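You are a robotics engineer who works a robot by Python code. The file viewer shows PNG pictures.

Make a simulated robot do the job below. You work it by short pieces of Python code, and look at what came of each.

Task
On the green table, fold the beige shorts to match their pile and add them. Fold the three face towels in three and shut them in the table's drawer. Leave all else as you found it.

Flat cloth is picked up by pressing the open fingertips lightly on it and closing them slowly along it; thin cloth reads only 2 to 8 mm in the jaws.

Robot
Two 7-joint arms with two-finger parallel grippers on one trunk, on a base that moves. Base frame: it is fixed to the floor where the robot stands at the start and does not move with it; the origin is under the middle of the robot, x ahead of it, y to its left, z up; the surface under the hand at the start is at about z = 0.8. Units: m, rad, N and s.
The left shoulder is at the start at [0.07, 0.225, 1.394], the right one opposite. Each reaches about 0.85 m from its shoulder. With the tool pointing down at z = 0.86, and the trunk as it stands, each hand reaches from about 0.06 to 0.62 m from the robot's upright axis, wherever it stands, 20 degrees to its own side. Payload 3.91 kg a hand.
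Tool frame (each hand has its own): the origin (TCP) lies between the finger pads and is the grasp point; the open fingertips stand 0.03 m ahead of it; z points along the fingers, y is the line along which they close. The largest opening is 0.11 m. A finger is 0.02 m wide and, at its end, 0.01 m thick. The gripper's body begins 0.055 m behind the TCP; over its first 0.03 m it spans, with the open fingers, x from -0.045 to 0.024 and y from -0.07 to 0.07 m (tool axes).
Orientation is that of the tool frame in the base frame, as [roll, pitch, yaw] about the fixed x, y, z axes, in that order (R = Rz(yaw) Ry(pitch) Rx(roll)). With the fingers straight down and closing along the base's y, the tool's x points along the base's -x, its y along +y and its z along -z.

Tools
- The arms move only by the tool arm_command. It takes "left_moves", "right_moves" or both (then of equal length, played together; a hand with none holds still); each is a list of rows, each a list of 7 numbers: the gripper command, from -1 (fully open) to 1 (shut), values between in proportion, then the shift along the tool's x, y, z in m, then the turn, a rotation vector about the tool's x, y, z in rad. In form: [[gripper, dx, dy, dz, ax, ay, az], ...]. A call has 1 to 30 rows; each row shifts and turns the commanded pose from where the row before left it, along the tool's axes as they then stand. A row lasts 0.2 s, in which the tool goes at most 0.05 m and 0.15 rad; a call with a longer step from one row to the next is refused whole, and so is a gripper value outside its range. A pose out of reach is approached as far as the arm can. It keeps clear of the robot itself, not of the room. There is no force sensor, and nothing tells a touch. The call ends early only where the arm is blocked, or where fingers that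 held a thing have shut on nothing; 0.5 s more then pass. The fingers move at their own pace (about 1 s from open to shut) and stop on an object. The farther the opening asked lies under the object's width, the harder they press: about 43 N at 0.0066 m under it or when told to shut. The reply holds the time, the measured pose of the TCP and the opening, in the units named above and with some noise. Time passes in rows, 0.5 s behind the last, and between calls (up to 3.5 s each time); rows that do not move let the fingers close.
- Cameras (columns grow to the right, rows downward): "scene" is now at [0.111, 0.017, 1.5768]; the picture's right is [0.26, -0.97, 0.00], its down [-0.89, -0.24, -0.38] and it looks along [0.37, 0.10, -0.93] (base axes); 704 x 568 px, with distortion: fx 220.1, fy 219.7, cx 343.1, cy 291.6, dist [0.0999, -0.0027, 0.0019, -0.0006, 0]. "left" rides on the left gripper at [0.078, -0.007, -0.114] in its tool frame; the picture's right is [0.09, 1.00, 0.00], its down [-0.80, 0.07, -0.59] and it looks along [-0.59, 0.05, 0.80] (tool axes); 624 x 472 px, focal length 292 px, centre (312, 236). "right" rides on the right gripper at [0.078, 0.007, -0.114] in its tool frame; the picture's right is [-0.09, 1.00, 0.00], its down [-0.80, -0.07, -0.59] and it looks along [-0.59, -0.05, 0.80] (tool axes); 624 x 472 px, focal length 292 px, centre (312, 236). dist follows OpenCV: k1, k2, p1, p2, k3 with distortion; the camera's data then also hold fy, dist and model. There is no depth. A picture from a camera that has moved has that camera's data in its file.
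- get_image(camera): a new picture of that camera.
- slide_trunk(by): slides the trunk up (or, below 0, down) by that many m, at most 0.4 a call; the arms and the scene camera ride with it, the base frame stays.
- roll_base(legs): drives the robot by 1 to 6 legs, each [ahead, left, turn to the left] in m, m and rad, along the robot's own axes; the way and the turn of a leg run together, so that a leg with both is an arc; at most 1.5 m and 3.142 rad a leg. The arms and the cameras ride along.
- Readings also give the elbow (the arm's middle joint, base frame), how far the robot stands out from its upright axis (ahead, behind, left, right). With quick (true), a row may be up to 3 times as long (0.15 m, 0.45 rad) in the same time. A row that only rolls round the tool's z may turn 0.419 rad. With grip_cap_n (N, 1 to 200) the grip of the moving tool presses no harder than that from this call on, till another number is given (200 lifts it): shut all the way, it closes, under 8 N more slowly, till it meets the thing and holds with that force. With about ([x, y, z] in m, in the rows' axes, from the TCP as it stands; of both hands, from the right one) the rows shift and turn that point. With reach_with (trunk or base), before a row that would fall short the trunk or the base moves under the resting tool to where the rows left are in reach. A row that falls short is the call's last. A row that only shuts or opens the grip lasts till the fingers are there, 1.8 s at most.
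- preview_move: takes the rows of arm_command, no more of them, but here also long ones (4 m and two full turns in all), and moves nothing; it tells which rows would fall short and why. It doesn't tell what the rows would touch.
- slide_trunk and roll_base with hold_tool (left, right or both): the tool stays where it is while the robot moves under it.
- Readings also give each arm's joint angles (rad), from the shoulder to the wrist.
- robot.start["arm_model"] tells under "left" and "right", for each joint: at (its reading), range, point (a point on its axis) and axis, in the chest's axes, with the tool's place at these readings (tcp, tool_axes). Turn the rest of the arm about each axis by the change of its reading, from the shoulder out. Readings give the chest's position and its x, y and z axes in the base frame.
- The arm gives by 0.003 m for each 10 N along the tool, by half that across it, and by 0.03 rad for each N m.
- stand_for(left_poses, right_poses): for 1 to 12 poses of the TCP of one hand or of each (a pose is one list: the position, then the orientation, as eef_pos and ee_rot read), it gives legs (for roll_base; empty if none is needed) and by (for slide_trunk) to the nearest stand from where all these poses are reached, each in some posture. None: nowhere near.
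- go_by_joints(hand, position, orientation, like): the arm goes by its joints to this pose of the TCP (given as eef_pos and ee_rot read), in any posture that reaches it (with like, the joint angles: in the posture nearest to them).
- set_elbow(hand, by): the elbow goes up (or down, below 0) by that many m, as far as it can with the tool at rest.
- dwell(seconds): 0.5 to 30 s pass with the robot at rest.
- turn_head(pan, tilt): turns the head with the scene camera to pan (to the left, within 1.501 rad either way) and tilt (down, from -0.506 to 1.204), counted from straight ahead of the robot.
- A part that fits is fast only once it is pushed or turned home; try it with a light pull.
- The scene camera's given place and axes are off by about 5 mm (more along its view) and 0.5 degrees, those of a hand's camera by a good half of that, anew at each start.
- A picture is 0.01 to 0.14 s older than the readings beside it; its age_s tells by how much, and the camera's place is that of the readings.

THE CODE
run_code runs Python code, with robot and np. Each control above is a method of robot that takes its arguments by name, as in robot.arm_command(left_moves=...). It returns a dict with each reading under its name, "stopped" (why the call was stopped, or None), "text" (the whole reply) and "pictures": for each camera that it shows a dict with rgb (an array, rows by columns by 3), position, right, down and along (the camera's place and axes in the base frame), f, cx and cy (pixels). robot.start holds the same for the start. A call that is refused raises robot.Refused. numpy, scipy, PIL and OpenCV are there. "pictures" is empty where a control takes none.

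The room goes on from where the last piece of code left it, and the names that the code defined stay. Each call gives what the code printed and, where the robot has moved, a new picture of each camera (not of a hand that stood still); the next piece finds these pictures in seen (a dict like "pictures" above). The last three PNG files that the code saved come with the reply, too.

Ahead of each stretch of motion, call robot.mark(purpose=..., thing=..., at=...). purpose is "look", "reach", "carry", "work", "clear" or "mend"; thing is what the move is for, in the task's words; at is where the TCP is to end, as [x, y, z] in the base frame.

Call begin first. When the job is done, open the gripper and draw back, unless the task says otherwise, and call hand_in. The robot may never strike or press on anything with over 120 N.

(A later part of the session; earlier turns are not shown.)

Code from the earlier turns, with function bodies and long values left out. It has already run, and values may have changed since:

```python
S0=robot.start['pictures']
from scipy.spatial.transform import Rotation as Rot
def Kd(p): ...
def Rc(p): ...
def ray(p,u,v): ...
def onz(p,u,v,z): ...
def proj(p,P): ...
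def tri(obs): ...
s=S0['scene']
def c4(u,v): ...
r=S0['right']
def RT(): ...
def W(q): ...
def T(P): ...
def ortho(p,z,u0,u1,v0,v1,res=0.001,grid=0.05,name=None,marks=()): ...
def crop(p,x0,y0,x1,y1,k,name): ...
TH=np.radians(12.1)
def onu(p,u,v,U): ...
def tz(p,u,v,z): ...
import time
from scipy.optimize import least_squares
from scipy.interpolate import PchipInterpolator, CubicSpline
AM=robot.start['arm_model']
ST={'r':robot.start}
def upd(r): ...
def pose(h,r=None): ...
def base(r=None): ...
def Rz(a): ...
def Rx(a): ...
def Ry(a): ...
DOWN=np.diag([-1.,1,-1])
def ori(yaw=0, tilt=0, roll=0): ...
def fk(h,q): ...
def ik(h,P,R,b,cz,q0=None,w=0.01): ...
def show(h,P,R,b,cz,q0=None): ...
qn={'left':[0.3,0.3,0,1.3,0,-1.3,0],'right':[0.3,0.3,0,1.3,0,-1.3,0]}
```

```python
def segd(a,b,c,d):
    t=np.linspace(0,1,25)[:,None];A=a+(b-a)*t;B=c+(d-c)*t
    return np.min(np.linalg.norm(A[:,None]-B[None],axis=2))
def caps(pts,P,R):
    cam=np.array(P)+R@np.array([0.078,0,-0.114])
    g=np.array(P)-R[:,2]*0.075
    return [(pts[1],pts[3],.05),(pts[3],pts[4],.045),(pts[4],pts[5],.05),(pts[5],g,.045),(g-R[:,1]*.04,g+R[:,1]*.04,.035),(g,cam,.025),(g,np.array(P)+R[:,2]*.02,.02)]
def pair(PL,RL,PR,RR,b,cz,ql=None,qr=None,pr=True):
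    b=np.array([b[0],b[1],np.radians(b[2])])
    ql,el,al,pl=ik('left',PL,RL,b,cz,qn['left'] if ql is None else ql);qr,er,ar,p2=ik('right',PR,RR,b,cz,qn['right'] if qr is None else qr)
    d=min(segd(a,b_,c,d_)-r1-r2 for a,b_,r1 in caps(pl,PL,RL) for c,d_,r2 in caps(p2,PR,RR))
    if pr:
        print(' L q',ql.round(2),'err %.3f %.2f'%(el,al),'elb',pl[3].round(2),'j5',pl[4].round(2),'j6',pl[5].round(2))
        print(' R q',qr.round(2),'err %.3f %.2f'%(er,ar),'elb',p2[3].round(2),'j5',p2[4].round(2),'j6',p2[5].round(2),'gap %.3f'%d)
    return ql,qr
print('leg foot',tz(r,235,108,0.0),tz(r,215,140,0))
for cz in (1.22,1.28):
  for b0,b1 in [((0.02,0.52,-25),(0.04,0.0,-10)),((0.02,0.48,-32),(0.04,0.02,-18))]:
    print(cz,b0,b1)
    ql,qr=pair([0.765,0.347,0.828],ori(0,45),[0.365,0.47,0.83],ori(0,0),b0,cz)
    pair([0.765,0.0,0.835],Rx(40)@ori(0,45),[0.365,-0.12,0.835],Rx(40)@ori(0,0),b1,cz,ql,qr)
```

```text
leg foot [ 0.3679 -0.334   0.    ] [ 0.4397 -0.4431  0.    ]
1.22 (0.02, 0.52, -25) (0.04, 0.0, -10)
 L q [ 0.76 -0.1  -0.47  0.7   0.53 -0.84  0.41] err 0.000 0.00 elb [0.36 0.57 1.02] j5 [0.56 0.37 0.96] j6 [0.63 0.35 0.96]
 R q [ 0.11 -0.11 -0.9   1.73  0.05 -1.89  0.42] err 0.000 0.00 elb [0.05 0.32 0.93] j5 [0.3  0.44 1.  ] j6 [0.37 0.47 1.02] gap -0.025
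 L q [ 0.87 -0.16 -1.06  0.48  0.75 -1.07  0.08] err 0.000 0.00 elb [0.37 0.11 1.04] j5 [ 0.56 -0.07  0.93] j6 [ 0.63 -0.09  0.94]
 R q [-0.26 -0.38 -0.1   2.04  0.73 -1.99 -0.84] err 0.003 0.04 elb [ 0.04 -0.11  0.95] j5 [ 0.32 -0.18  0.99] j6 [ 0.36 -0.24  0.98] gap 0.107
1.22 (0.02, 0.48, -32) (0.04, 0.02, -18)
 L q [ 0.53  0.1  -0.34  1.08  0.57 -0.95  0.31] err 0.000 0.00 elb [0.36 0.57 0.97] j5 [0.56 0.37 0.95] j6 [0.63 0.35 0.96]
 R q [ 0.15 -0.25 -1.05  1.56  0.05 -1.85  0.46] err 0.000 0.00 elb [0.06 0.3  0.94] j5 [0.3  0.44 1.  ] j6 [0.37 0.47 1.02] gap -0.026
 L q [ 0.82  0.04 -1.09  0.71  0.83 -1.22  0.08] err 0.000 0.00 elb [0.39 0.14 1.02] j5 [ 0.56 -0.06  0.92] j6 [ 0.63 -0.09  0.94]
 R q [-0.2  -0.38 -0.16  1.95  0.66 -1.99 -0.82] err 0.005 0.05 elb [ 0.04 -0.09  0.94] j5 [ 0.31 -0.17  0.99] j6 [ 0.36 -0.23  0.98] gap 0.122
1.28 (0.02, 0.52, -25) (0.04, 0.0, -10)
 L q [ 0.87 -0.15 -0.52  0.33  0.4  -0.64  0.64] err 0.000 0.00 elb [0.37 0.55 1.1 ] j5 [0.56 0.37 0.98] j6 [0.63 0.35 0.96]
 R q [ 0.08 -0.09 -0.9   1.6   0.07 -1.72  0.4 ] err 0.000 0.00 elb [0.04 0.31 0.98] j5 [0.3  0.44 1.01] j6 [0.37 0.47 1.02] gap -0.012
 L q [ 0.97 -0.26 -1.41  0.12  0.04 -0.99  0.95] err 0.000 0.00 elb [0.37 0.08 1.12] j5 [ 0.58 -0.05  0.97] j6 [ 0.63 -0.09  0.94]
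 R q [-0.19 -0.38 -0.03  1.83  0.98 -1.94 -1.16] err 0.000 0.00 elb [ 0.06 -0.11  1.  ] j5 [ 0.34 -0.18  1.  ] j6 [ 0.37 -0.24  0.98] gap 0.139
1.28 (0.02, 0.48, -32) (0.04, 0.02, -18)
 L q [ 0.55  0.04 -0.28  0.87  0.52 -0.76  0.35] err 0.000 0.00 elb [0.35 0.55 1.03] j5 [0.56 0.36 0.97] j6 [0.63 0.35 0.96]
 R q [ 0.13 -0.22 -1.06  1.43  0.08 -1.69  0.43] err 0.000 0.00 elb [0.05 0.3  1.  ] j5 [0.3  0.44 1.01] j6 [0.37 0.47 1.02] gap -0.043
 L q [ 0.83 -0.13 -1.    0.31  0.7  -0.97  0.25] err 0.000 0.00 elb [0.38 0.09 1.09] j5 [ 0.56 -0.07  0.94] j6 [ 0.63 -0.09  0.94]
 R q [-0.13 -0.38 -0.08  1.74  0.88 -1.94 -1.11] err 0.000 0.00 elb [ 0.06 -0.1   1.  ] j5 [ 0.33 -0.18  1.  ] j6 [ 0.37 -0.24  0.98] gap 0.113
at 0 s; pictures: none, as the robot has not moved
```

```python
for cz in (1.22,1.26):
  for b0 in [(0.04,0.17,20),(0.04,0.17,28)]:
    print(cz,b0)
    ql,qr=pair([0.365,0.47,0.83],ori(0,0),[0.765,0.347,0.828],ori(0,45),b0,cz)
    ql,qr=pair([0.375,0.36,0.97],ori(0,0),[0.755,0.28,0.89],ori(0,52),b0,cz,ql,qr)
    ql,qr=pair([0.375,0.19,1.0],ori(0,0),[0.755,0.17,0.90],Rx(20)@ori(0,52),b0,cz,ql,qr)
    pair([0.37,0.0,0.93],ori(0,0),[0.765,0.0,0.835],Rx(40)@ori(0,45),b0,cz,ql,qr)
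for b1 in [(0.0,0.03,0),(0.0,-0.03,10)]:
  b=np.array([b1[0],b1[1],np.radians(b1[2])])
  for R_ in (Rx(30)@ori(0,0),Rx(35)@ori(0,20)):
    show('left',[0.355,-0.11,0.835],R_,b,1.26,[0.09,-0.1,-0.93,1.76,0.06,-1.89,0.44])
```

```text
1.22 (0.04, 0.17, 20)
 L q [-0.09  0.   -0.16  1.99 -0.02 -1.91 -0.17] err 0.000 0.00 elb [0.02 0.41 0.92] j5 [0.3  0.46 1.  ] j6 [0.36 0.47 1.02]
 R q [ 0.78 -0.19 -0.53  0.64  0.54 -0.82  0.42] err 0.000 0.00 elb [0.37 0.12 1.03] j5 [0.56 0.32 0.96] j6 [0.63 0.35 0.96] gap 0.143
 L q [-0.04  0.02 -0.49  2.27 -0.   -1.99  0.14] err 0.029 0.25 elb [0.04 0.41 0.92] j5 [0.27 0.37 1.08] j6 [0.33 0.37 1.13]
 R q [ 0.57  0.04 -0.6   1.19  0.68 -0.97  0.25] err 0.000 0.00 elb [0.35 0.05 0.98] j5 [0.54 0.26 0.99] j6 [0.61 0.28 1.01] gap 0.089
 L q [ 0.12 -0.15 -0.9   2.08 -0.   -1.99  0.56] err 0.034 0.29 elb [0.09 0.37 0.93] j5 [0.29 0.24 1.1 ] j6 [0.34 0.21 1.15]
 R q [ 0.25  0.    0.    1.59  0.11 -0.88  0.4 ] err 0.000 0.00 elb [0.27 0.02 0.93] j5 [0.53 0.11 0.99] j6 [0.61 0.13 1.01] gap 0.061
 L q [ 0.29 -0.38 -1.33  1.6   0.4  -1.93  0.64] err 0.035 0.15 elb [0.15 0.32 0.96] j5 [0.28 0.08 1.07] j6 [0.33 0.04 1.11]
 R q [ 0.27  0.19  0.62  1.28 -0.89 -0.61  0.9 ] err 0.000 0.00 elb [ 0.3  -0.04  0.94] j5 [ 0.57 -0.13  0.94] j6 [ 0.63 -0.09  0.94] gap -0.026
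1.22 (0.04, 0.17, 28)
 L q [ 0.02 -0.03 -0.29  1.88 -0.06 -1.9  -0.14] err 0.000 0.00 elb [0.02 0.4  0.92] j5 [0.29 0.46 1.  ] j6 [0.36 0.47 1.02]
 R q [ 0.65 -0.02 -0.47  0.9   0.61 -0.91  0.35] err 0.000 0.00 elb [0.37 0.11 0.99] j5 [0.56 0.33 0.96] j6 [0.63 0.35 0.96] gap 0.140
 L q [ 0.06 -0.05 -0.61  2.15 -0.   -1.99  0.12] err 0.028 0.24 elb [0.04 0.4  0.92] j5 [0.28 0.37 1.08] j6 [0.33 0.36 1.13]
 R q [ 0.47  0.17 -0.5   1.35  0.74 -1.02  0.22] err 0.000 0.00 elb [0.36 0.04 0.96] j5 [0.54 0.27 0.98] j6 [0.61 0.28 1.01] gap 0.093
 L q [ 0.16 -0.25 -0.98  1.97 -0.   -1.99  0.52] err 0.033 0.27 elb [0.09 0.35 0.94] j5 [0.29 0.24 1.1 ] j6 [0.34 0.21 1.15]
 R q [ 0.15  0.02  0.18  1.7   0.06 -0.9   0.4 ] err 0.000 0.00 elb [0.27 0.03 0.93] j5 [0.54 0.11 0.99] j6 [0.61 0.13 1.01] gap 0.058
 L q [ 0.2  -0.38 -1.38  1.62  0.23 -1.83  0.7 ] err 0.047 0.22 elb [0.11 0.32 0.96] j5 [0.26 0.1  1.06] j6 [0.31 0.06 1.1 ]
 R q [ 0.15  0.25  0.78  1.36 -0.95 -0.57  0.98] err 0.000 0.00 elb [ 0.3  -0.04  0.94] j5 [ 0.57 -0.13  0.94] j6 [ 0.63 -0.09  0.94] gap -0.039
1.26 (0.04, 0.17, 20)
 L q [-0.12  0.   -0.15  1.91 -0.05 -1.79 -0.15] err 0.000 0.00 elb [0.02 0.4  0.96] j5 [0.29 0.46 1.  ] j6 [0.36 0.47 1.02]
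 R q [ 0.84 -0.23 -0.55  0.41  0.46 -0.69  0.55] err 0.000 0.00 elb [0.37 0.14 1.08] j5 [0.56 0.32 0.97] j6 [0.63 0.35 0.96] gap 0.149
 L q [-0.04  0.02 -0.49  2.19 -0.   -1.99  0.14] err 0.019 0.16 elb [0.04 0.41 0.96] j5 [0.28 0.37 1.1 ] j6 [0.35 0.36 1.14]
 R q [ 0.56  0.04 -0.61  1.1   0.62 -0.89  0.36] err 0.000 0.00 elb [0.35 0.05 1.01] j5 [0.53 0.26 0.99] j6 [0.61 0.28 1.01] gap 0.086
 L q [ 0.11 -0.14 -0.91  2.02 -0.   -1.99  0.56] err 0.025 0.21 elb [0.09 0.37 0.97] j5 [0.3  0.24 1.12] j6 [0.35 0.21 1.16]
 R q [ 0.23  0.09 -0.08  1.5   0.07 -0.78  0.55] err 0.000 0.00 elb [ 0.27 -0.01  0.97] j5 [0.54 0.1  1.  ] j6 [0.61 0.13 1.01] gap 0.057
 L q [ 0.23 -0.38 -1.3   1.52  0.28 -1.84  0.71] err 0.028 0.13 elb [0.14 0.31 1.  ] j5 [0.28 0.08 1.08] j6 [0.34 0.04 1.11]
 R q [ 0.22  0.31  0.43  1.18 -0.77 -0.4   0.97] err 0.000 0.00 elb [ 0.29 -0.08  0.99] j5 [ 0.57 -0.13  0.95] j6 [ 0.63 -0.09  0.94] gap -0.021
1.26 (0.04, 0.17, 28)
 L q [-0.01 -0.02 -0.28  1.79 -0.09 -1.79 -0.12] err 0.000 0.00 elb [0.02 0.4  0.96] j5 [0.29 0.46 1.  ] j6 [0.36 0.47 1.02]
 R q [ 0.66 -0.07 -0.42  0.75  0.57 -0.78  0.39] err 0.000 0.00 elb [0.37 0.13 1.04] j5 [0.56 0.33 0.97] j6 [0.63 0.35 0.96] gap 0.142
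 L q [ 0.06 -0.04 -0.61  2.07 -0.   -1.99  0.12] err 0.018 0.15 elb [0.04 0.4  0.96] j5 [0.29 0.37 1.1 ] j6 [0.35 0.36 1.14]
 R q [ 0.43  0.12 -0.45  1.26  0.7  -0.9   0.24] err 0.000 0.00 elb [0.35 0.05 1.  ] j5 [0.53 0.27 0.99] j6 [0.61 0.28 1.01] gap 0.084
 L q [ 0.15 -0.23 -0.99  1.9  -0.   -1.99  0.52] err 0.023 0.19 elb [0.08 0.36 0.98] j5 [0.3  0.23 1.12] j6 [0.35 0.2  1.16]
 R q [ 0.12  0.07  0.14  1.62  0.05 -0.8   0.49] err 0.000 0.00 elb [0.27 0.01 0.97] j5 [0.53 0.11 1.  ] j6 [0.61 0.13 1.01] gap 0.052
 L q [ 0.16 -0.38 -1.36  1.54  0.15 -1.76  0.75] err 0.040 0.19 elb [0.1  0.31 0.99] j5 [0.27 0.1  1.08] j6 [0.32 0.05 1.11]
 R q [ 0.1   0.31  0.67  1.26 -0.84 -0.42  0.97] err 0.000 0.00 elb [ 0.29 -0.06  0.98] j5 [ 0.57 -0.13  0.95] j6 [ 0.63 -0.09  0.94] gap -0.030
left [ 0.36 -0.11  0.84] q [ 0.46 -0.38 -1.16  1.03  0.11 -1.99  0.99] err 0.006 0.05 elb [0.2  0.13 1.02] j5 [ 0.31 -0.13  1.  ] j6 [ 0.35 -0.2   1.  ]
left [ 0.36 -0.11  0.84] q [ 0.54 -0.35 -1.44  1.06  0.01 -1.99  1.18] err 0.001 0.00 elb [0.22 0.14 1.03] j5 [ 0.28 -0.14  0.99] j6 [ 0.29 -0.21  0.98]
left [ 0.36 -0.11  0.84] q [ 0.43 -0.37 -1.21  1.08  0.   -1.99  0.98] err 0.008 0.03 elb [0.17 0.1  1.02] j5 [ 0.32 -0.14  1.  ] j6 [ 0.36 -0.2   0.99]
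left [ 0.36 -0.11  0.84] q [ 0.56 -0.28 -1.58  1.2   0.14 -1.98  1.01] err 0.000 0.00 elb [0.2  0.13 1.02] j5 [ 0.27 -0.14  0.98] j6 [ 0.29 -0.21  0.98]
at 0 s; pictures: none, as the robot has not moved
```

```python
def mark(purpose,thing,at): robot.mark(purpose=purpose,thing=thing,at=[float(x) for x in W(at)])
def leg_to(u,v,hd,b=None):
    b=base() if b is None else b;th=np.radians(hd)-b[2]
    d=(Rz(-np.degrees(b[2]))@np.array([u-b[0],v-b[1],0]))[:2]
    if abs(th)>1e-4:
        V=np.array([[np.sin(th),-(1-np.cos(th))],[1-np.cos(th),np.sin(th)]])/th;d=np.linalg.solve(V,d)
    return [float(d[0]),float(d[1]),float(th)]
def state():
    r=ST['r'];b=base()
    print('t',r['time_s'],'stopped',r.get('stopped'),'base',b[:2].round(3),round(np.degrees(b[2]),1),'chest z',r['chest position'][2])
    for h in ('left','right'):
        P,R=pose(h);print(' ',h,P,'zax',R[:,2].round(2),'yax',R[:,1].round(2),'w',r[h+'_gripper_width'],'q',np.round(r[h+'_joint angles'],2),'elb',T(r[h+'_elbow']).round(2))
def base_to(u,v,hd,**k):
    r=upd(robot.roll_base(legs=[leg_to(u,v,hd)],**k));return r
mark('reach','beige shorts',[0.365,0.47,0.83])
r=base_to(0.035,0.17,20);print(r['text'])
r=upd(robot.turn_head(pan=float(np.radians(-20)),tilt=1.178));state()
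```

```text
time_s: 2.5
left_eef_pos: [0.1364, 0.7464, 0.9518]
left_ee_rot: [-3.138, -0.004, -2.583]
left_gripper_width: 0.1101
left_joint angles: [0.044, 0.012, 0.501, 1.717, -0.047, -1.763, -0.457]
left_elbow: [-0.042, 0.433, 1.095]
right_eef_pos: [0.2566, 0.3473, 0.8636]
right_ee_rot: [-3.138, -0.004, -2.583]
right_gripper_width: 0.1101
right_joint angles: [0.07, 0.094, -0.682, 1.532, -1.223, -1.447, 1.902]
right_elbow: [0.217, 0.031, 1.096]
trunk travel left (down, up): [-0.889, 0.051]
robot x, y, heading: [-0.0003, 0.1764, 0.558]
stands out: [0.47, 0.26, 0.48, 0.31]
chest position: [0.0011, 0.1827, 1.3939]
chest axes: [[0.8475, 0.5309, -0.0028], [-0.5309, 0.8475, -0.0019], [0.0013, 0.0031, 1.0]]
head pan, tilt: [0.262, 1.178]
t 3.9 stopped None base [0.037 0.173] 19.9 chest z 1.3939
  left [0.2902 0.7003 0.9522] zax [-0. -0. -1.] yax [-0.34  0.94 -0.  ] w 0.1101 q [ 0.04  0.01  0.5   1.72 -0.05 -1.76 -0.46] elb [0.05 0.43 1.1 ]
  right [0.3239 0.2849 0.8635] zax [-0. -0. -1.] yax [-0.34  0.94 -0.  ] w 0.1101 q [ 0.07  0.09 -0.68  1.53 -1.22 -1.45  1.9 ] elb [ 0.22 -0.02  1.1 ]
at 4 s; pictures: scene, right, left
```

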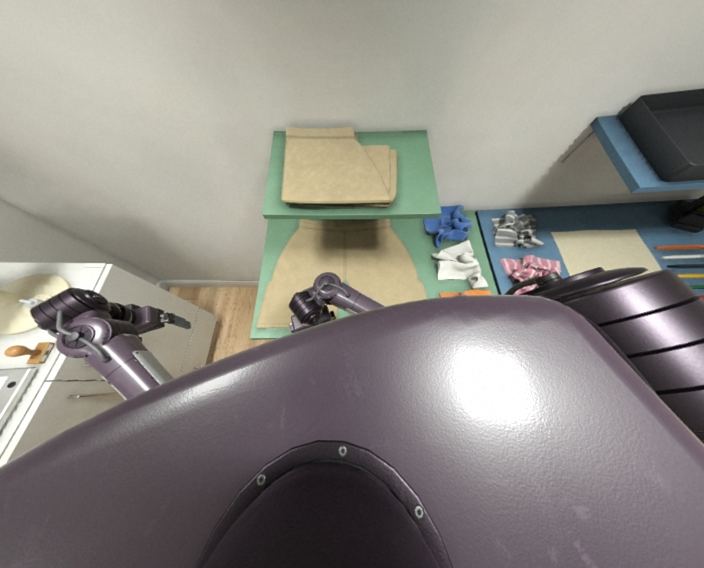

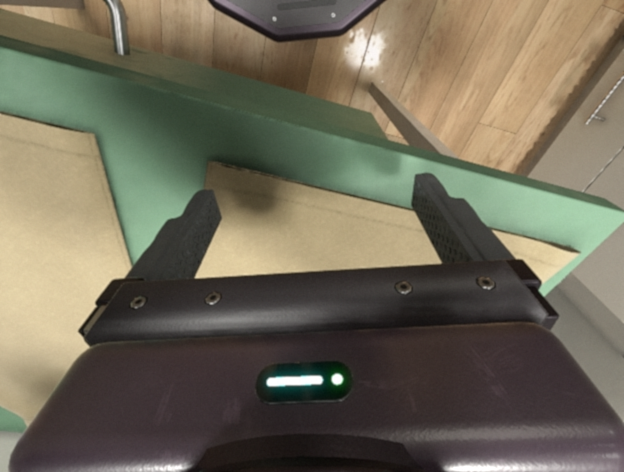

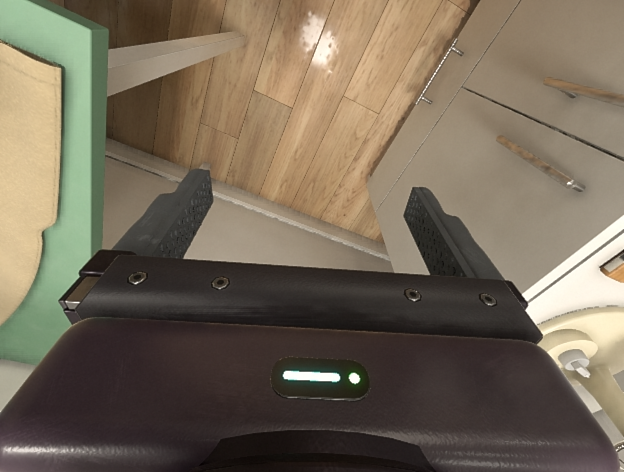

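```python
S1=dict(seen);s1=S1['scene']
crop(s1,250,115,450,235,7,'a.png')
crop(S1['left'],0,0,160,120,6,'b.png')
crop(S1['right'],480,170,624,290,6,'c.png')
print(T(s1['position']))
```

```text
[0.1459 0.1946 1.5768]
at 4 s; pictures: a.png, b.png, c.png
```

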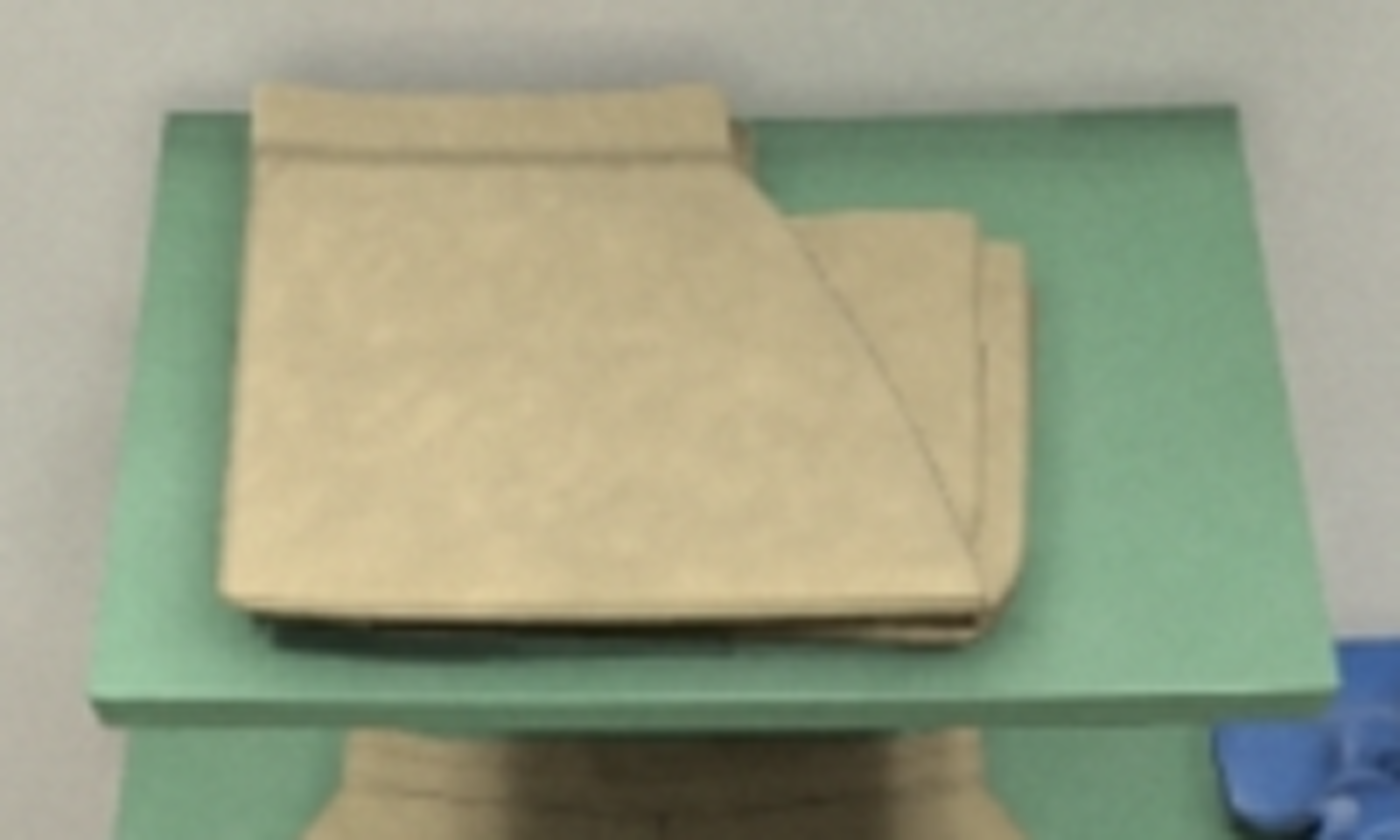

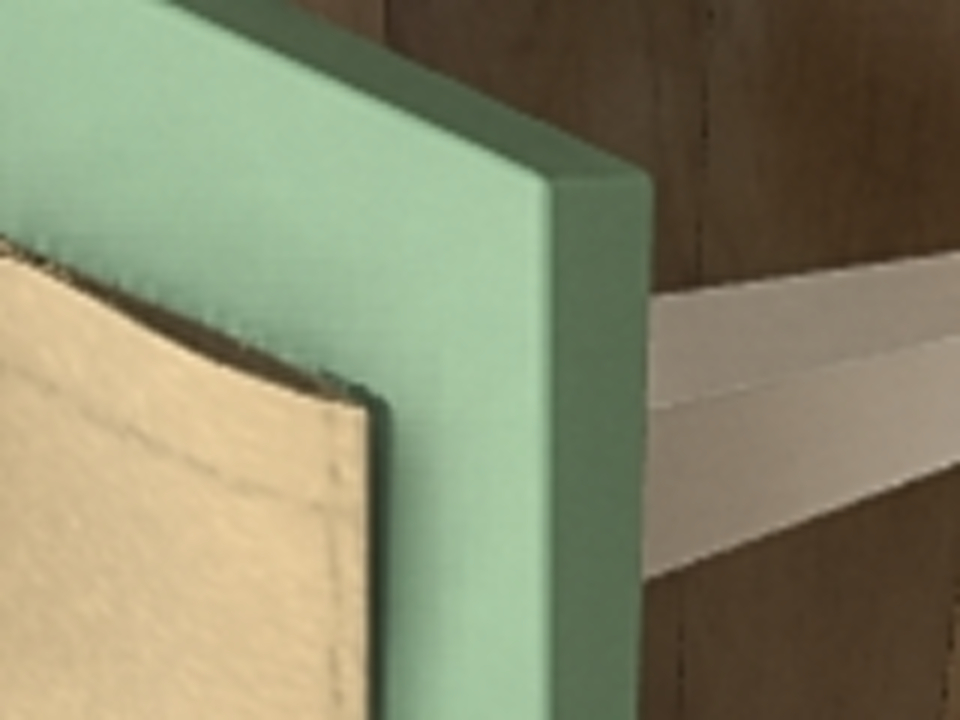

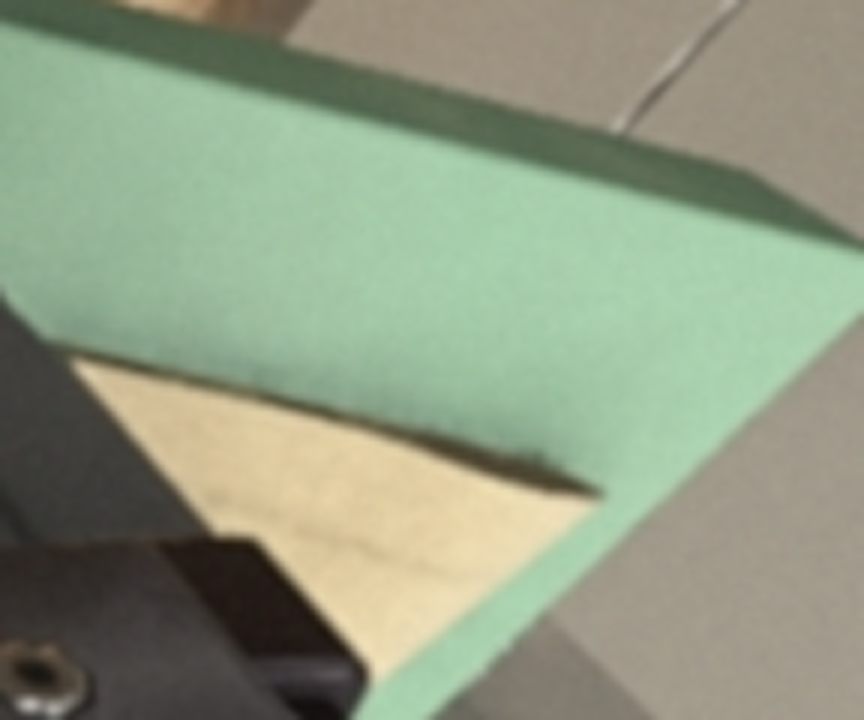

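```python
def cc(x0,y0,k,u,v): return (x0+(u+.5)/k-.5,y0+(v+.5)/k-.5)
def triT(obs):
    X,e=tri(obs);return T(X),e
pairs={'shelfBL':((255,107),(166,114)),'shelfBR':((1311,170),(1238,105)),'shelfFL':((74,662),(89,692)),'shelfFR':((1308,728),(1340,684)),'shelfFLlow':((97,692),(101,722)),
'pileWL':((328,83),(254,88)),'pileWR':((785,112),(722,88)),'pileFL':((188,560),(219,588)),'pileFR':((948,612),(983,596)),'hem1':((1018,250),(974,212)),'hem2':((1062,287),(1025,243))}
for n,(a,b) in pairs.items(): print(n,triT([(s,*cc(185,100,7,*a)),(s1,*cc(250,115,7,*b))]))
print('hem corner',triT([(S1['left'],*cc(0,0,6,367,407)),(S1['right'],*cc(480,170,6,603,496))]))
print('table corner',triT([(S1['left'],*cc(0,0,6,550,180)),(S1['right'],*cc(480,170,6,905,265))]))
print('tbl corner z.8',tz(S1['left'],*cc(0,0,6,550,180),.8),tz(S1['right'],*cc(480,170,6,905,265),.8),tz(s1,250,338,.8))
print('front edge',tz(S1['right'],0,46,.8),tz(S1['right'],300,128,.8),tz(S1['right'],600,205,.8),tz(S0['right'],0,262,.8),tz(S0['right'],623,68,.8))
print('handle post',triT([(S0['right'],559,62),(S1['right'],123,52)]))
ortho(s1,0.8,0.25,0.9,-0.4,0.6,0.0008,name='a.png')
ortho(S1['left'],0.8,0.25,0.9,0.3,0.6,0.0007,name='b.png');
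```

```text
shelfBL (array([0.8647, 0.4033, 1.1136]), [0.0006, 0.0006])
shelfBR (array([ 0.8589, -0.0565,  1.1191]), [0.0002, 0.0002])
shelfFL (array([0.5592, 0.4036, 1.111 ]), [0.0003, 0.0003])
shelfFR (array([ 0.5573, -0.0592,  1.1163]), [0.0005, 0.0005])
shelfFLlow (array([0.5583, 0.4038, 1.0971]), [0.0009, 0.0009])
pileWL (array([0.8499, 0.3595, 1.134 ]), [0.0006, 0.0006])
pileWR (array([0.8343, 0.1649, 1.1463]), [0.0004, 0.0004])
pileFL (array([0.5776, 0.3489, 1.1439]), [0.0005, 0.0005])
pileFR (array([0.572 , 0.0759, 1.1479]), [0.0013, 0.0013])
hem1 (array([0.7728, 0.0645, 1.1394]), [0.0004, 0.0004])
hem2 (array([0.7553, 0.0455, 1.1386]), [0.0002, 0.0002])
hem corner (array([0.3322, 0.4997, 0.8032]), [0.0024, 0.0024])
table corner (array([0.297 , 0.5174, 0.7956]), [0.002, 0.002])
tbl corner z.8 [0.2937 0.5201 0.8   ] [0.2978 0.512  0.8   ] [0.2934 0.5128 0.8   ]
front edge [0.2999 0.1126 0.8   ] [0.3003 0.2706 0.8   ] [0.2975 0.4853 0.8   ] [ 0.3032 -0.3245  0.8   ] [0.2958 0.1154 0.8   ]
handle post (array([0.3046, 0.1334, 0.7235]), [0.0018, 0.0018])
at 4 s; pictures: a.png, b.png
```

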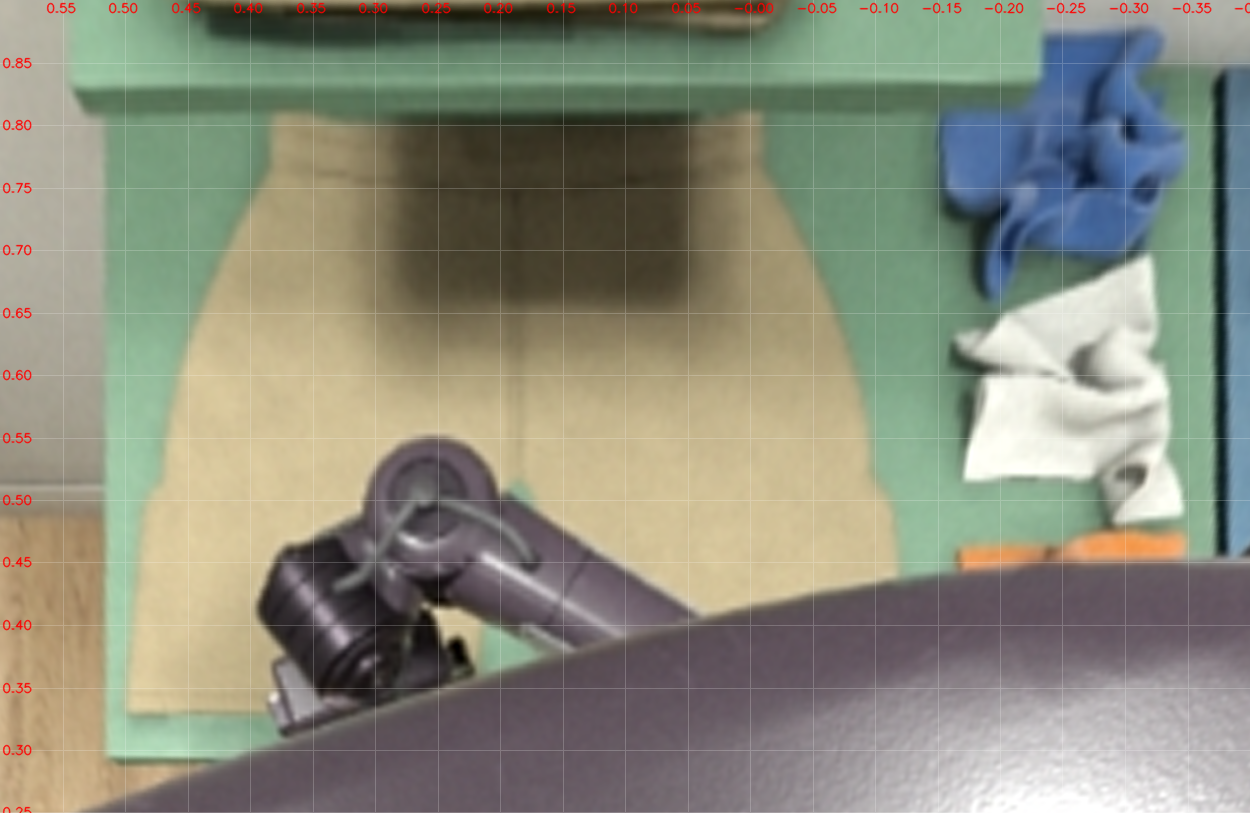

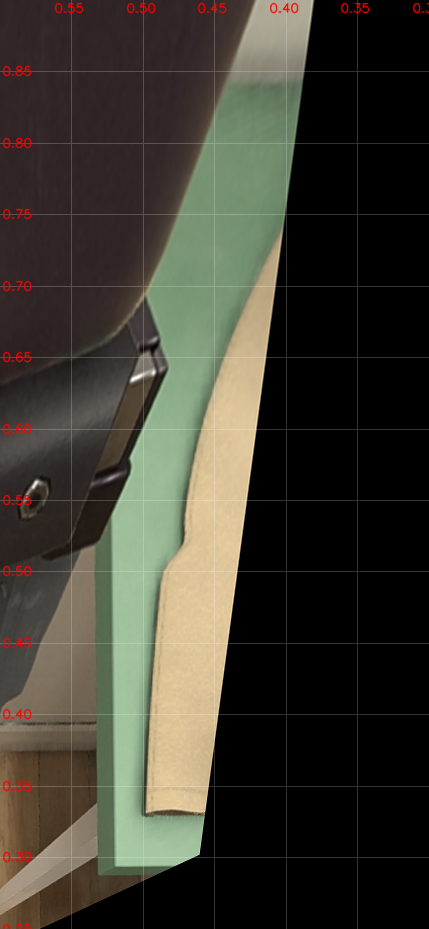

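```python
def G(w): return float(np.clip(1-2*w/0.11,-1,1))
CMD={}
def sync(h=None):
    for k in ([h] if h else ['left','right']):
        P,R=pose(k);CMD[k]=[P,R,CMD[k][2] if k in CMD else 0.11]
sync()
def plan(L=None,R=None,vmax=0.04,wmax=0.13,n=None,ease=True,hold=0):
    # keyframes: (P,R,width); None keeps the one before. Both lists have the same length.
    K={h:k for h,k in (('left',L),('right',R)) if k}
    m=len(next(iter(K.values())));KF={}
    for h,ks in K.items():
        f=[list(CMD[h])]
        for k in ks:
            k=list(k)+[None]*(3-len(k));f.append([np.array(k[0],float) if k[0] is not None else f[-1][0],k[1] if k[1] is not None else f[-1][1],k[2] if k[2] is not None else f[-1][2]])
        KF[h]=f
    seg=[max(max(np.linalg.norm(f[i+1][0]-f[i][0])/vmax,Rot.from_matrix(f[i][1].T@f[i+1][1]).magnitude()/wmax,0.6) for f in KF.values()) for i in range(m)]
    t=np.r_[0,np.cumsum(seg)];tt=np.linspace(0,t[-1],400);fun={}
    for h,f in KF.items():
        Ps=np.array([k[0] for k in f]);mid=Rot.from_matrix(np.array([k[1] for k in f])).mean().as_matrix()
        rv=np.array([Rot.from_matrix(mid.T@k[1]).as_rotvec() for k in f])
        fun[h]=(PchipInterpolator(t,Ps),PchipInterpolator(t,rv),mid,np.array([k[2] for k in f]))
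    sp=np.full(399,0.25*(tt[1]-tt[0]))
    for h,(fp,fr,mid,ws) in fun.items():
        r_=Rot.from_rotvec(fr(tt));sp=np.maximum(sp,np.maximum(np.linalg.norm(np.diff(fp(tt),axis=0),axis=1)/vmax,(r_[:-1].inv()*r_[1:]).magnitude()/wmax))
    S=np.r_[0,np.cumsum(sp)]
    N=n or int(np.ceil(S[-1]+(1.2 if ease else 0)))
    wts=np.ones(N)
    if ease and N>=3: wts[0]=.55;wts[-1]=.35;wts[-2]=.8 if N>3 else 1
    ts=np.interp(np.cumsum(wts)/wts.sum()*S[-1],S,tt);ts=np.r_[ts,[t[-1]]*hold]
    return {h:[(fp(x),mid@Rot.from_rotvec(fr(x)).as_matrix(),float(np.interp(x,t,ws))) for x in ts] for h,(fp,fr,mid,ws) in fun.items()}
def rows(h,ps,start=None):
    P,R=(start or CMD[h])[:2];out=[]
    for p,r_,w in ps:
        out.append([G(w)]+[float(x) for x in R.T@(p-P)]+[float(x) for x in Rot.from_matrix(R.T@r_).as_rotvec()]);P,R=p,r_
    return out
def preview(pl):
    n=len(next(iter(pl.values())));k=int(np.ceil(n/30))
    idx=list(range(n-1,-1,-k))[::-1]
    r=robot.preview_move(**{h+'_moves':rows(h,[ps[i] for i in idx]) for h,ps in pl.items()});print(n,'rows:',r['text']);return r
def run(pl,quiet=False,**kw):
    n=len(next(iter(pl.values())));parts=int(np.ceil(n/30));sz=int(np.ceil(n/parts))
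    for i in range(0,n,sz):
        r=upd(robot.arm_command(**{h+'_moves':rows(h,ps[i:i+sz]) for h,ps in pl.items()},**kw))
        for h,ps in pl.items(): CMD[h]=list(ps[i:i+sz][-1])
        if r['stopped']:
            print('STOPPED',r['text']);
            for h in pl: sync(h)
            return r
    if not quiet:
        for h in pl:
            P,R=pose(h);print(h,'at',P,'dev',(P-CMD[h][0]).round(4),'ang %.3f'%Rot.from_matrix(R.T@CMD[h][1]).magnitude(),'w',r[h+'_gripper_width'],'q',np.round(r[h+'_joint angles'],2),'elb',T(r[h+'_elbow']).round(2))
        ex=[l for l in r['text'].split('\n') if not any(l.startswith(x) for x in ('time_s','left_','right_','trunk travel','robot x','stands out','chest ','head pan'))]
        if ex: print(ex)
    return r
pl=plan(L=[([0.33,0.58,0.92],ori(10,0),0.08),([0.355,0.475,0.88],ori(0,0),0.05)],
        R=[([0.42,0.27,0.90],ori(10,20),0.08),([0.62,0.31,0.88],ori(0,45),0.05)])
pv=preview(pl);print(pv.keys())
```

```text
10 rows: every row is in reach
dict_keys(['stopped', 'text', 'every row is in reach', 'pictures'])
at 4 s; pictures: scene
```

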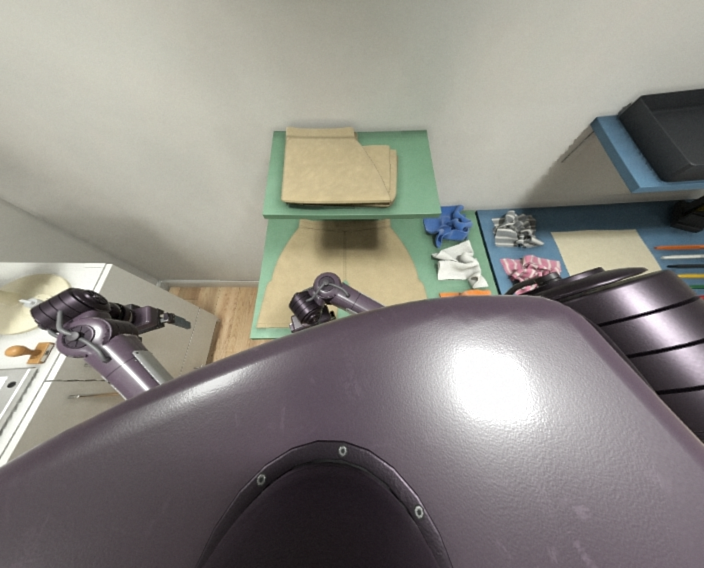

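```python
mark('reach','beige shorts',[0.355,0.475,0.88])
pl=plan(L=[([0.33,0.58,0.92],ori(10,0),0.08),([0.355,0.475,0.875],ori(0,0),0.05)],
        R=[([0.42,0.28,0.89],ori(10,20),0.08),([0.59,0.31,0.88],ori(0,45),0.05)])
t0=time.time();r=run(pl);print(time.time()-t0);state()
```

```text
left at [0.354  0.4747 0.8753] dev [-0.001  -0.0003  0.0003] ang 0.004 w 0.049 q [-0.16  0.02 -0.14  1.71 -0.04 -1.55 -0.16] elb [-0.    0.4   1.09]
right at [0.5891 0.309  0.8811] dev [-0.0009 -0.001   0.0011] ang 0.005 w 0.0518 q [ 0.84  0.29 -1.64  1.22 -0.2  -1.16  2.04] elb [ 0.41 -0.    1.2 ]
["left joints allow a turn about the tool's z of: [4.189, -4.538]", "right joints allow a turn about the tool's z of: [2.618, -6.283]"]
1.3531088829040527
t 7.2 stopped None base [0.037 0.173] 19.9 chest z 1.3936
  left [0.354  0.4747 0.8753] zax [-0. -0. -1.] yax [ 0.  1. -0.] w 0.049 q [-0.16  0.02 -0.14  1.71 -0.04 -1.55 -0.16] elb [-0.    0.4   1.09]
  right [0.5891 0.309  0.8811] zax [ 0.71  0.   -0.71] yax [-0.01  1.   -0.  ] w 0.0518 q [ 0.84  0.29 -1.64  1.22 -0.2  -1.16  2.04] elb [ 0.41 -0.    1.2 ]
at 7 s; pictures: scene, right, left
```

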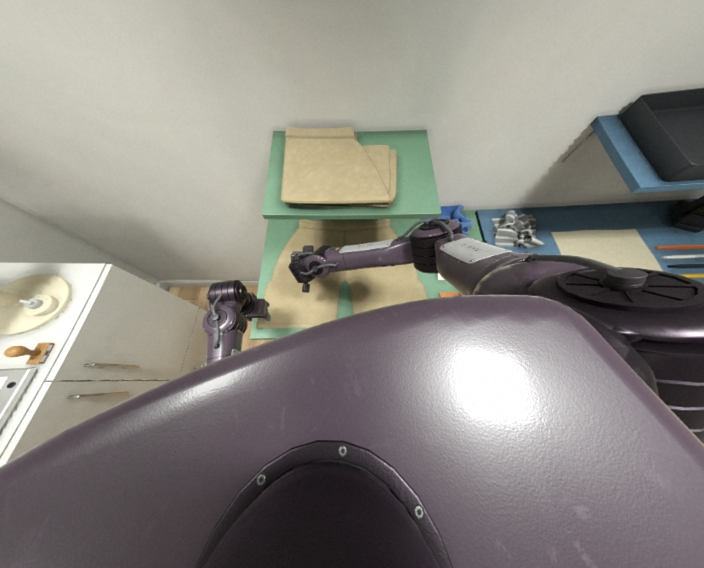

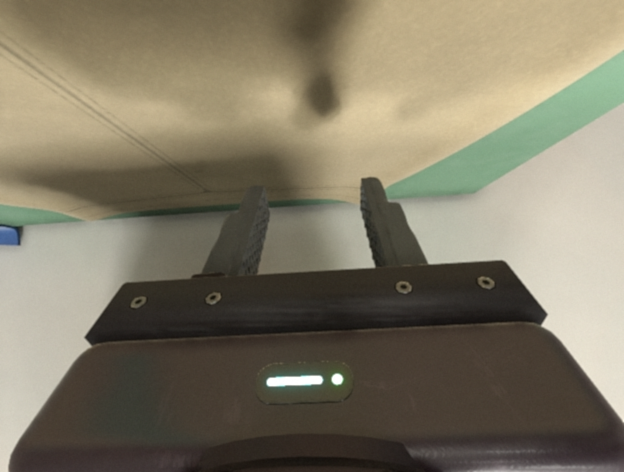

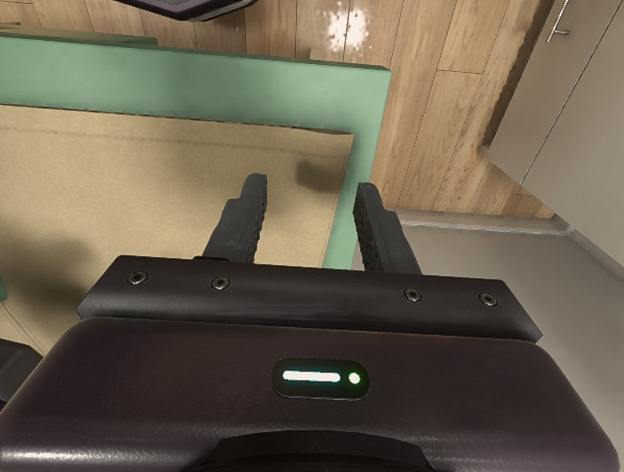

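```python
S2=dict(seen)
mark('reach','beige shorts',[0.77,0.347,0.825])
r=upd(robot.set_elbow(hand='right',by=-0.07));state()
r=upd(robot.slide_trunk(by=-0.16,hold_tool='both'));state()
```

```text
t 8.6 stopped None base [0.037 0.173] 19.9 chest z 1.3939
  left [0.3535 0.4744 0.8755] zax [-0. -0. -1.] yax [ 0.  1. -0.] w 0.049 q [-0.16  0.02 -0.14  1.71 -0.04 -1.55 -0.16] elb [-0.   0.4  1.1]
  right [0.589 0.309 0.881] zax [ 0.71  0.   -0.71] yax [-0.  1. -0.] w 0.0518 q [ 0.48  0.18 -1.22  1.16  0.59 -1.05  1.  ] elb [0.33 0.   1.13]
t 10.0 stopped None base [0.037 0.173] 19.9 chest z 1.3463
  left [0.354  0.4742 0.8761] zax [-0. -0. -1.] yax [ 0.  1. -0.] w 0.049 q [-0.16  0.02 -0.15  1.84 -0.01 -1.68 -0.19] elb [-0.    0.4   1.05]
  right [0.5892 0.3088 0.8818] zax [ 0.71  0.   -0.71] yax [-0.  1. -0.] w 0.0518 q [ 0.51  0.25 -1.23  1.34  0.64 -1.18  0.92] elb [ 0.34 -0.01  1.09]
at 10 s; pictures: scene
```

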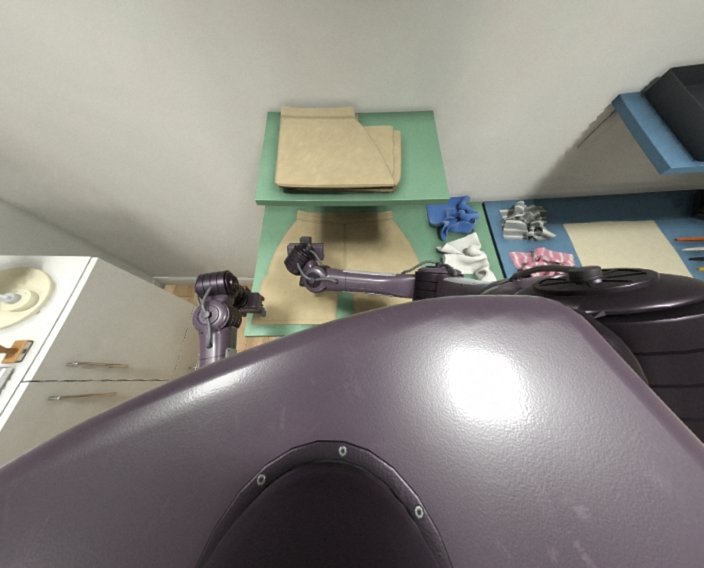

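```python
print(r['text'])
```

```text
time_s: 10.0
left_eef_pos: [0.2467, 0.5379, 0.8761]
left_ee_rot: [-3.14, -0.002, -2.932]
left_gripper_width: 0.049
left_joint angles: [-0.159, 0.023, -0.152, 1.843, -0.007, -1.682, -0.188]
left_elbow: [-0.086, 0.395, 1.047]
left hand out of reach, approached as far as the arm can: row 1
right_eef_pos: [0.5114, 0.4255, 0.8818]
right_ee_rot: [-3.138, 0.785, -2.923]
right_gripper_width: 0.0518
right_joint angles: [0.51, 0.248, -1.232, 1.335, 0.641, -1.183, 0.925]
right_elbow: [0.334, 0.057, 1.092]
trunk travel left (down, up): [-0.839, 0.101]
robot x, y, heading: [-0.0002, 0.1765, 0.558]
stands out: [0.6, 0.26, 0.28, 0.36]
chest position: [0.0026, 0.1809, 1.3463]
chest axes: [[0.8475, 0.5307, -0.003], [-0.5307, 0.8475, -0.0002], [0.0024, 0.0018, 1.0]]
head pan, tilt: [-0.351, 1.178]
at 10 s; pictures: none, as the robot has not moved
```

```python
preview(plan(L=[([0.355,0.475,0.875+0.11],ori(0,0))]))
preview(plan(L=[([0.355,0.475,0.875+0.11],ori(0,15))]))
preview(plan(L=[([0.355,0.475,0.83+0.11],ori(0,0))]))
preview(plan(R=[([0.77,0.347,0.825],ori(0,45))]))
preview(plan(R=[([0.77,0.347,0.825+0.06],ori(0,45))]))
preview(plan(R=[([0.77,0.347,0.825+0.11],ori(0,45))]))
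for dz in (0,):
    print(robot.stand_for(left_poses=[list(W([0.355,0.475,0.83]))+list(Rot.from_matrix(RT()@ori(0,0)).as_euler('xyz'))],right_poses=[list(W([0.77,0.347,0.825]))+list(Rot.from_matrix(RT()@ori(0,45)).as_euler('xyz'))])['text'])
```

```text
4 rows: left hand would fall short: row 2, 3, 4 (row 2: the arm would meet the robot's body; short by 0.041 m and 0.0 rad; another posture of the arm reaches the last pose; with reach_with the robot looks for a place from which the rows are in reach)
4 rows: every row is in reach
3 rows: left hand would fall short: row 2, 3 (row 2: the arm would meet the robot's body; short by 0.034 m and 0.0 rad; another posture of the arm reaches the last pose; with reach_with the robot looks for a place from which the rows are in reach)
6 rows: right hand would fall short: row 5, 6 (row 5: the arm is stretched; short by 0.024 m and 0.0 rad; the last pose is in reach with the trunk moved by -0.2 m; with reach_with the robot looks for a place from which the rows are in reach)
6 rows: every row is in reach
6 rows: every row is in reach
legs: [[0.15, 0.0, 0.0]]
by: -0.1
at 10 s; pictures: scene
```

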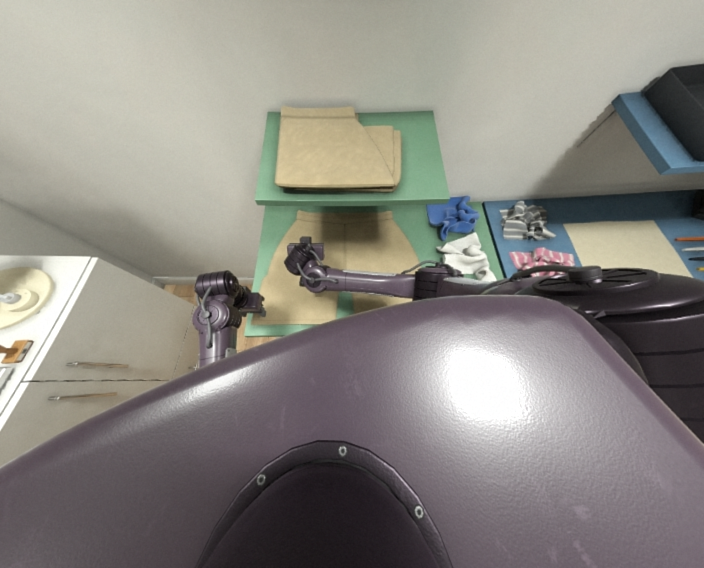

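```python
mark('reach','beige shorts',[0.77,0.347,0.825])
pl=plan(L=[([0.348,0.475,0.865],ori(0,20),0.05)],R=[([0.68,0.335,0.865],ori(0,45),0.05)]);run(pl)
S3={k:robot.get_image(camera=k)['pictures'][k] for k in ('left','right')}
r=upd(robot.slide_trunk(by=-0.10,hold_tool='both'));state();print([l for l in r['text'].split('\n') if 'reach' in l])
```

```text
left at [0.3468 0.4748 0.8657] dev [-0.0012 -0.0002  0.0007] ang 0.004 w 0.049 q [-0.41 -0.12  0.    1.98 -0.11 -1.24 -0.31] elb [-0.06  0.34  1.06]
right at [0.679  0.3346 0.866 ] dev [-0.001  -0.0004  0.001 ] ang 0.004 w 0.0518 q [ 0.62  0.04 -1.01  0.9   0.39 -0.96  0.96] elb [0.35 0.05 1.11]
["left joints allow a turn about the tool's z of: [4.538, -0.175]", "right joints allow a turn about the tool's z of: [1.222, -6.109]"]
t 13.3 stopped None base [0.037 0.173] 19.9 chest z 1.2469
  left [0.3477 0.474  0.8665] zax [ 0.35  0.   -0.94] yax [0. 1. 0.] w 0.049 q [-0.38 -0.13 -0.02  2.23 -0.11 -1.53 -0.28] elb [-0.05  0.34  0.96]
  right [0.6794 0.3336 0.8674] zax [ 0.71  0.   -0.71] yax [-0.  1. -0.] w 0.0518 q [ 0.65  0.16 -0.98  1.24  0.39 -1.23  0.88] elb [0.37 0.02 1.02]
[]
at 13 s; pictures: scene, right, left
```

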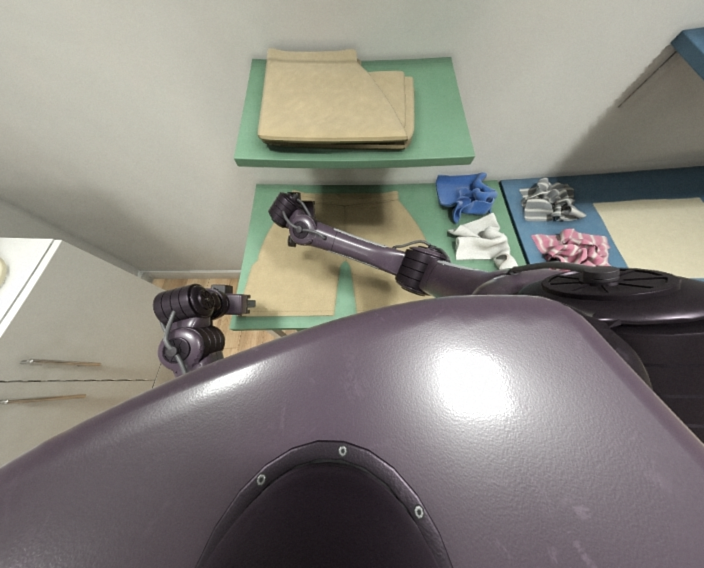

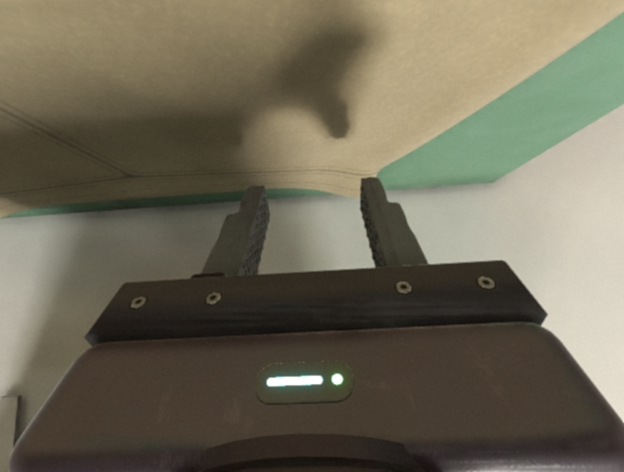

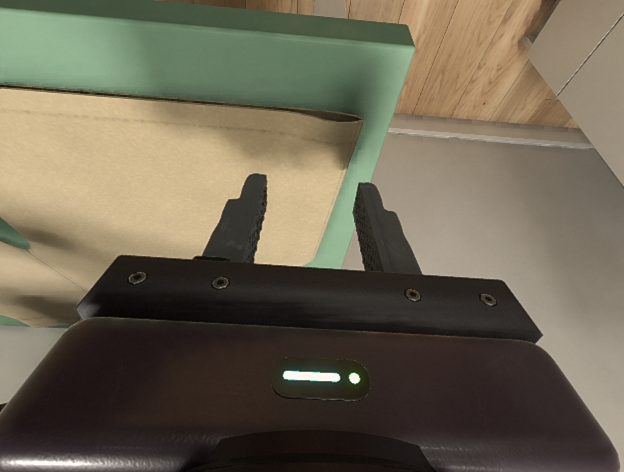

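```python
S4=dict(seen)
print('hem',triT([(S2['left'],353,134),(S4['left'],362,121),(S1['left'],*cc(0,0,6,367,407))]))
print('tblcorner',triT([(S2['left'],390,70),(S4['left'],415,48),(S1['left'],*cc(0,0,6,550,180))]))
crop(S4['right'],220,140,440,230,6,'a.png')
ortho(S4['scene'],0.803,0.25,0.9,-0.4,0.6,0.0008,name='b.png')
dv=0.22
for roll in (0,30):
  preview(plan(L=[([0.35,0.455,0.83],ori(0,20)),([0.365,0.40,0.93],ori(0,28)),([0.37,0.32,0.99],ori(0,32)),([0.37,0.0+dv,0.93],Rx(roll*.7)@ori(0,28)),([0.352,-0.075+dv,0.84],Rx(roll)@ori(0,20))],
             R=[([0.775,0.335,0.826],ori(0,45)),([0.77,0.31,0.875],ori(0,50)),([0.765,0.29,0.90],ori(0,52)),([0.77,0.06+dv,0.87],Rx(25)@ori(0,48)),([0.775,0.035+dv,0.835],Rx(35)@ori(0,45))]))
```

```text
hem (array([0.3312, 0.4993, 0.803 ]), [0.0004, 0.0017, 0.0015])
tblcorner (array([0.2959, 0.5165, 0.7948]), [0.0012, 0.0017, 0.001])
16 rows: every row is in reach
16 rows: left hand would fall short: row 13, 14 (row 13: joint 6 at its end (1 is at the shoulder); short by 0.015 m and 0.035 rad; no clear posture reaches the last pose from here; it does with the base -0.071 m ahead and -0.071 to the left; it does with the tool turned by [-0.244, 0.0, -0.07] rad about the base axes; with reach_with the robot looks for a place from which the rows are in reach)
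at 13 s; pictures: scene, a.png, b.png
```

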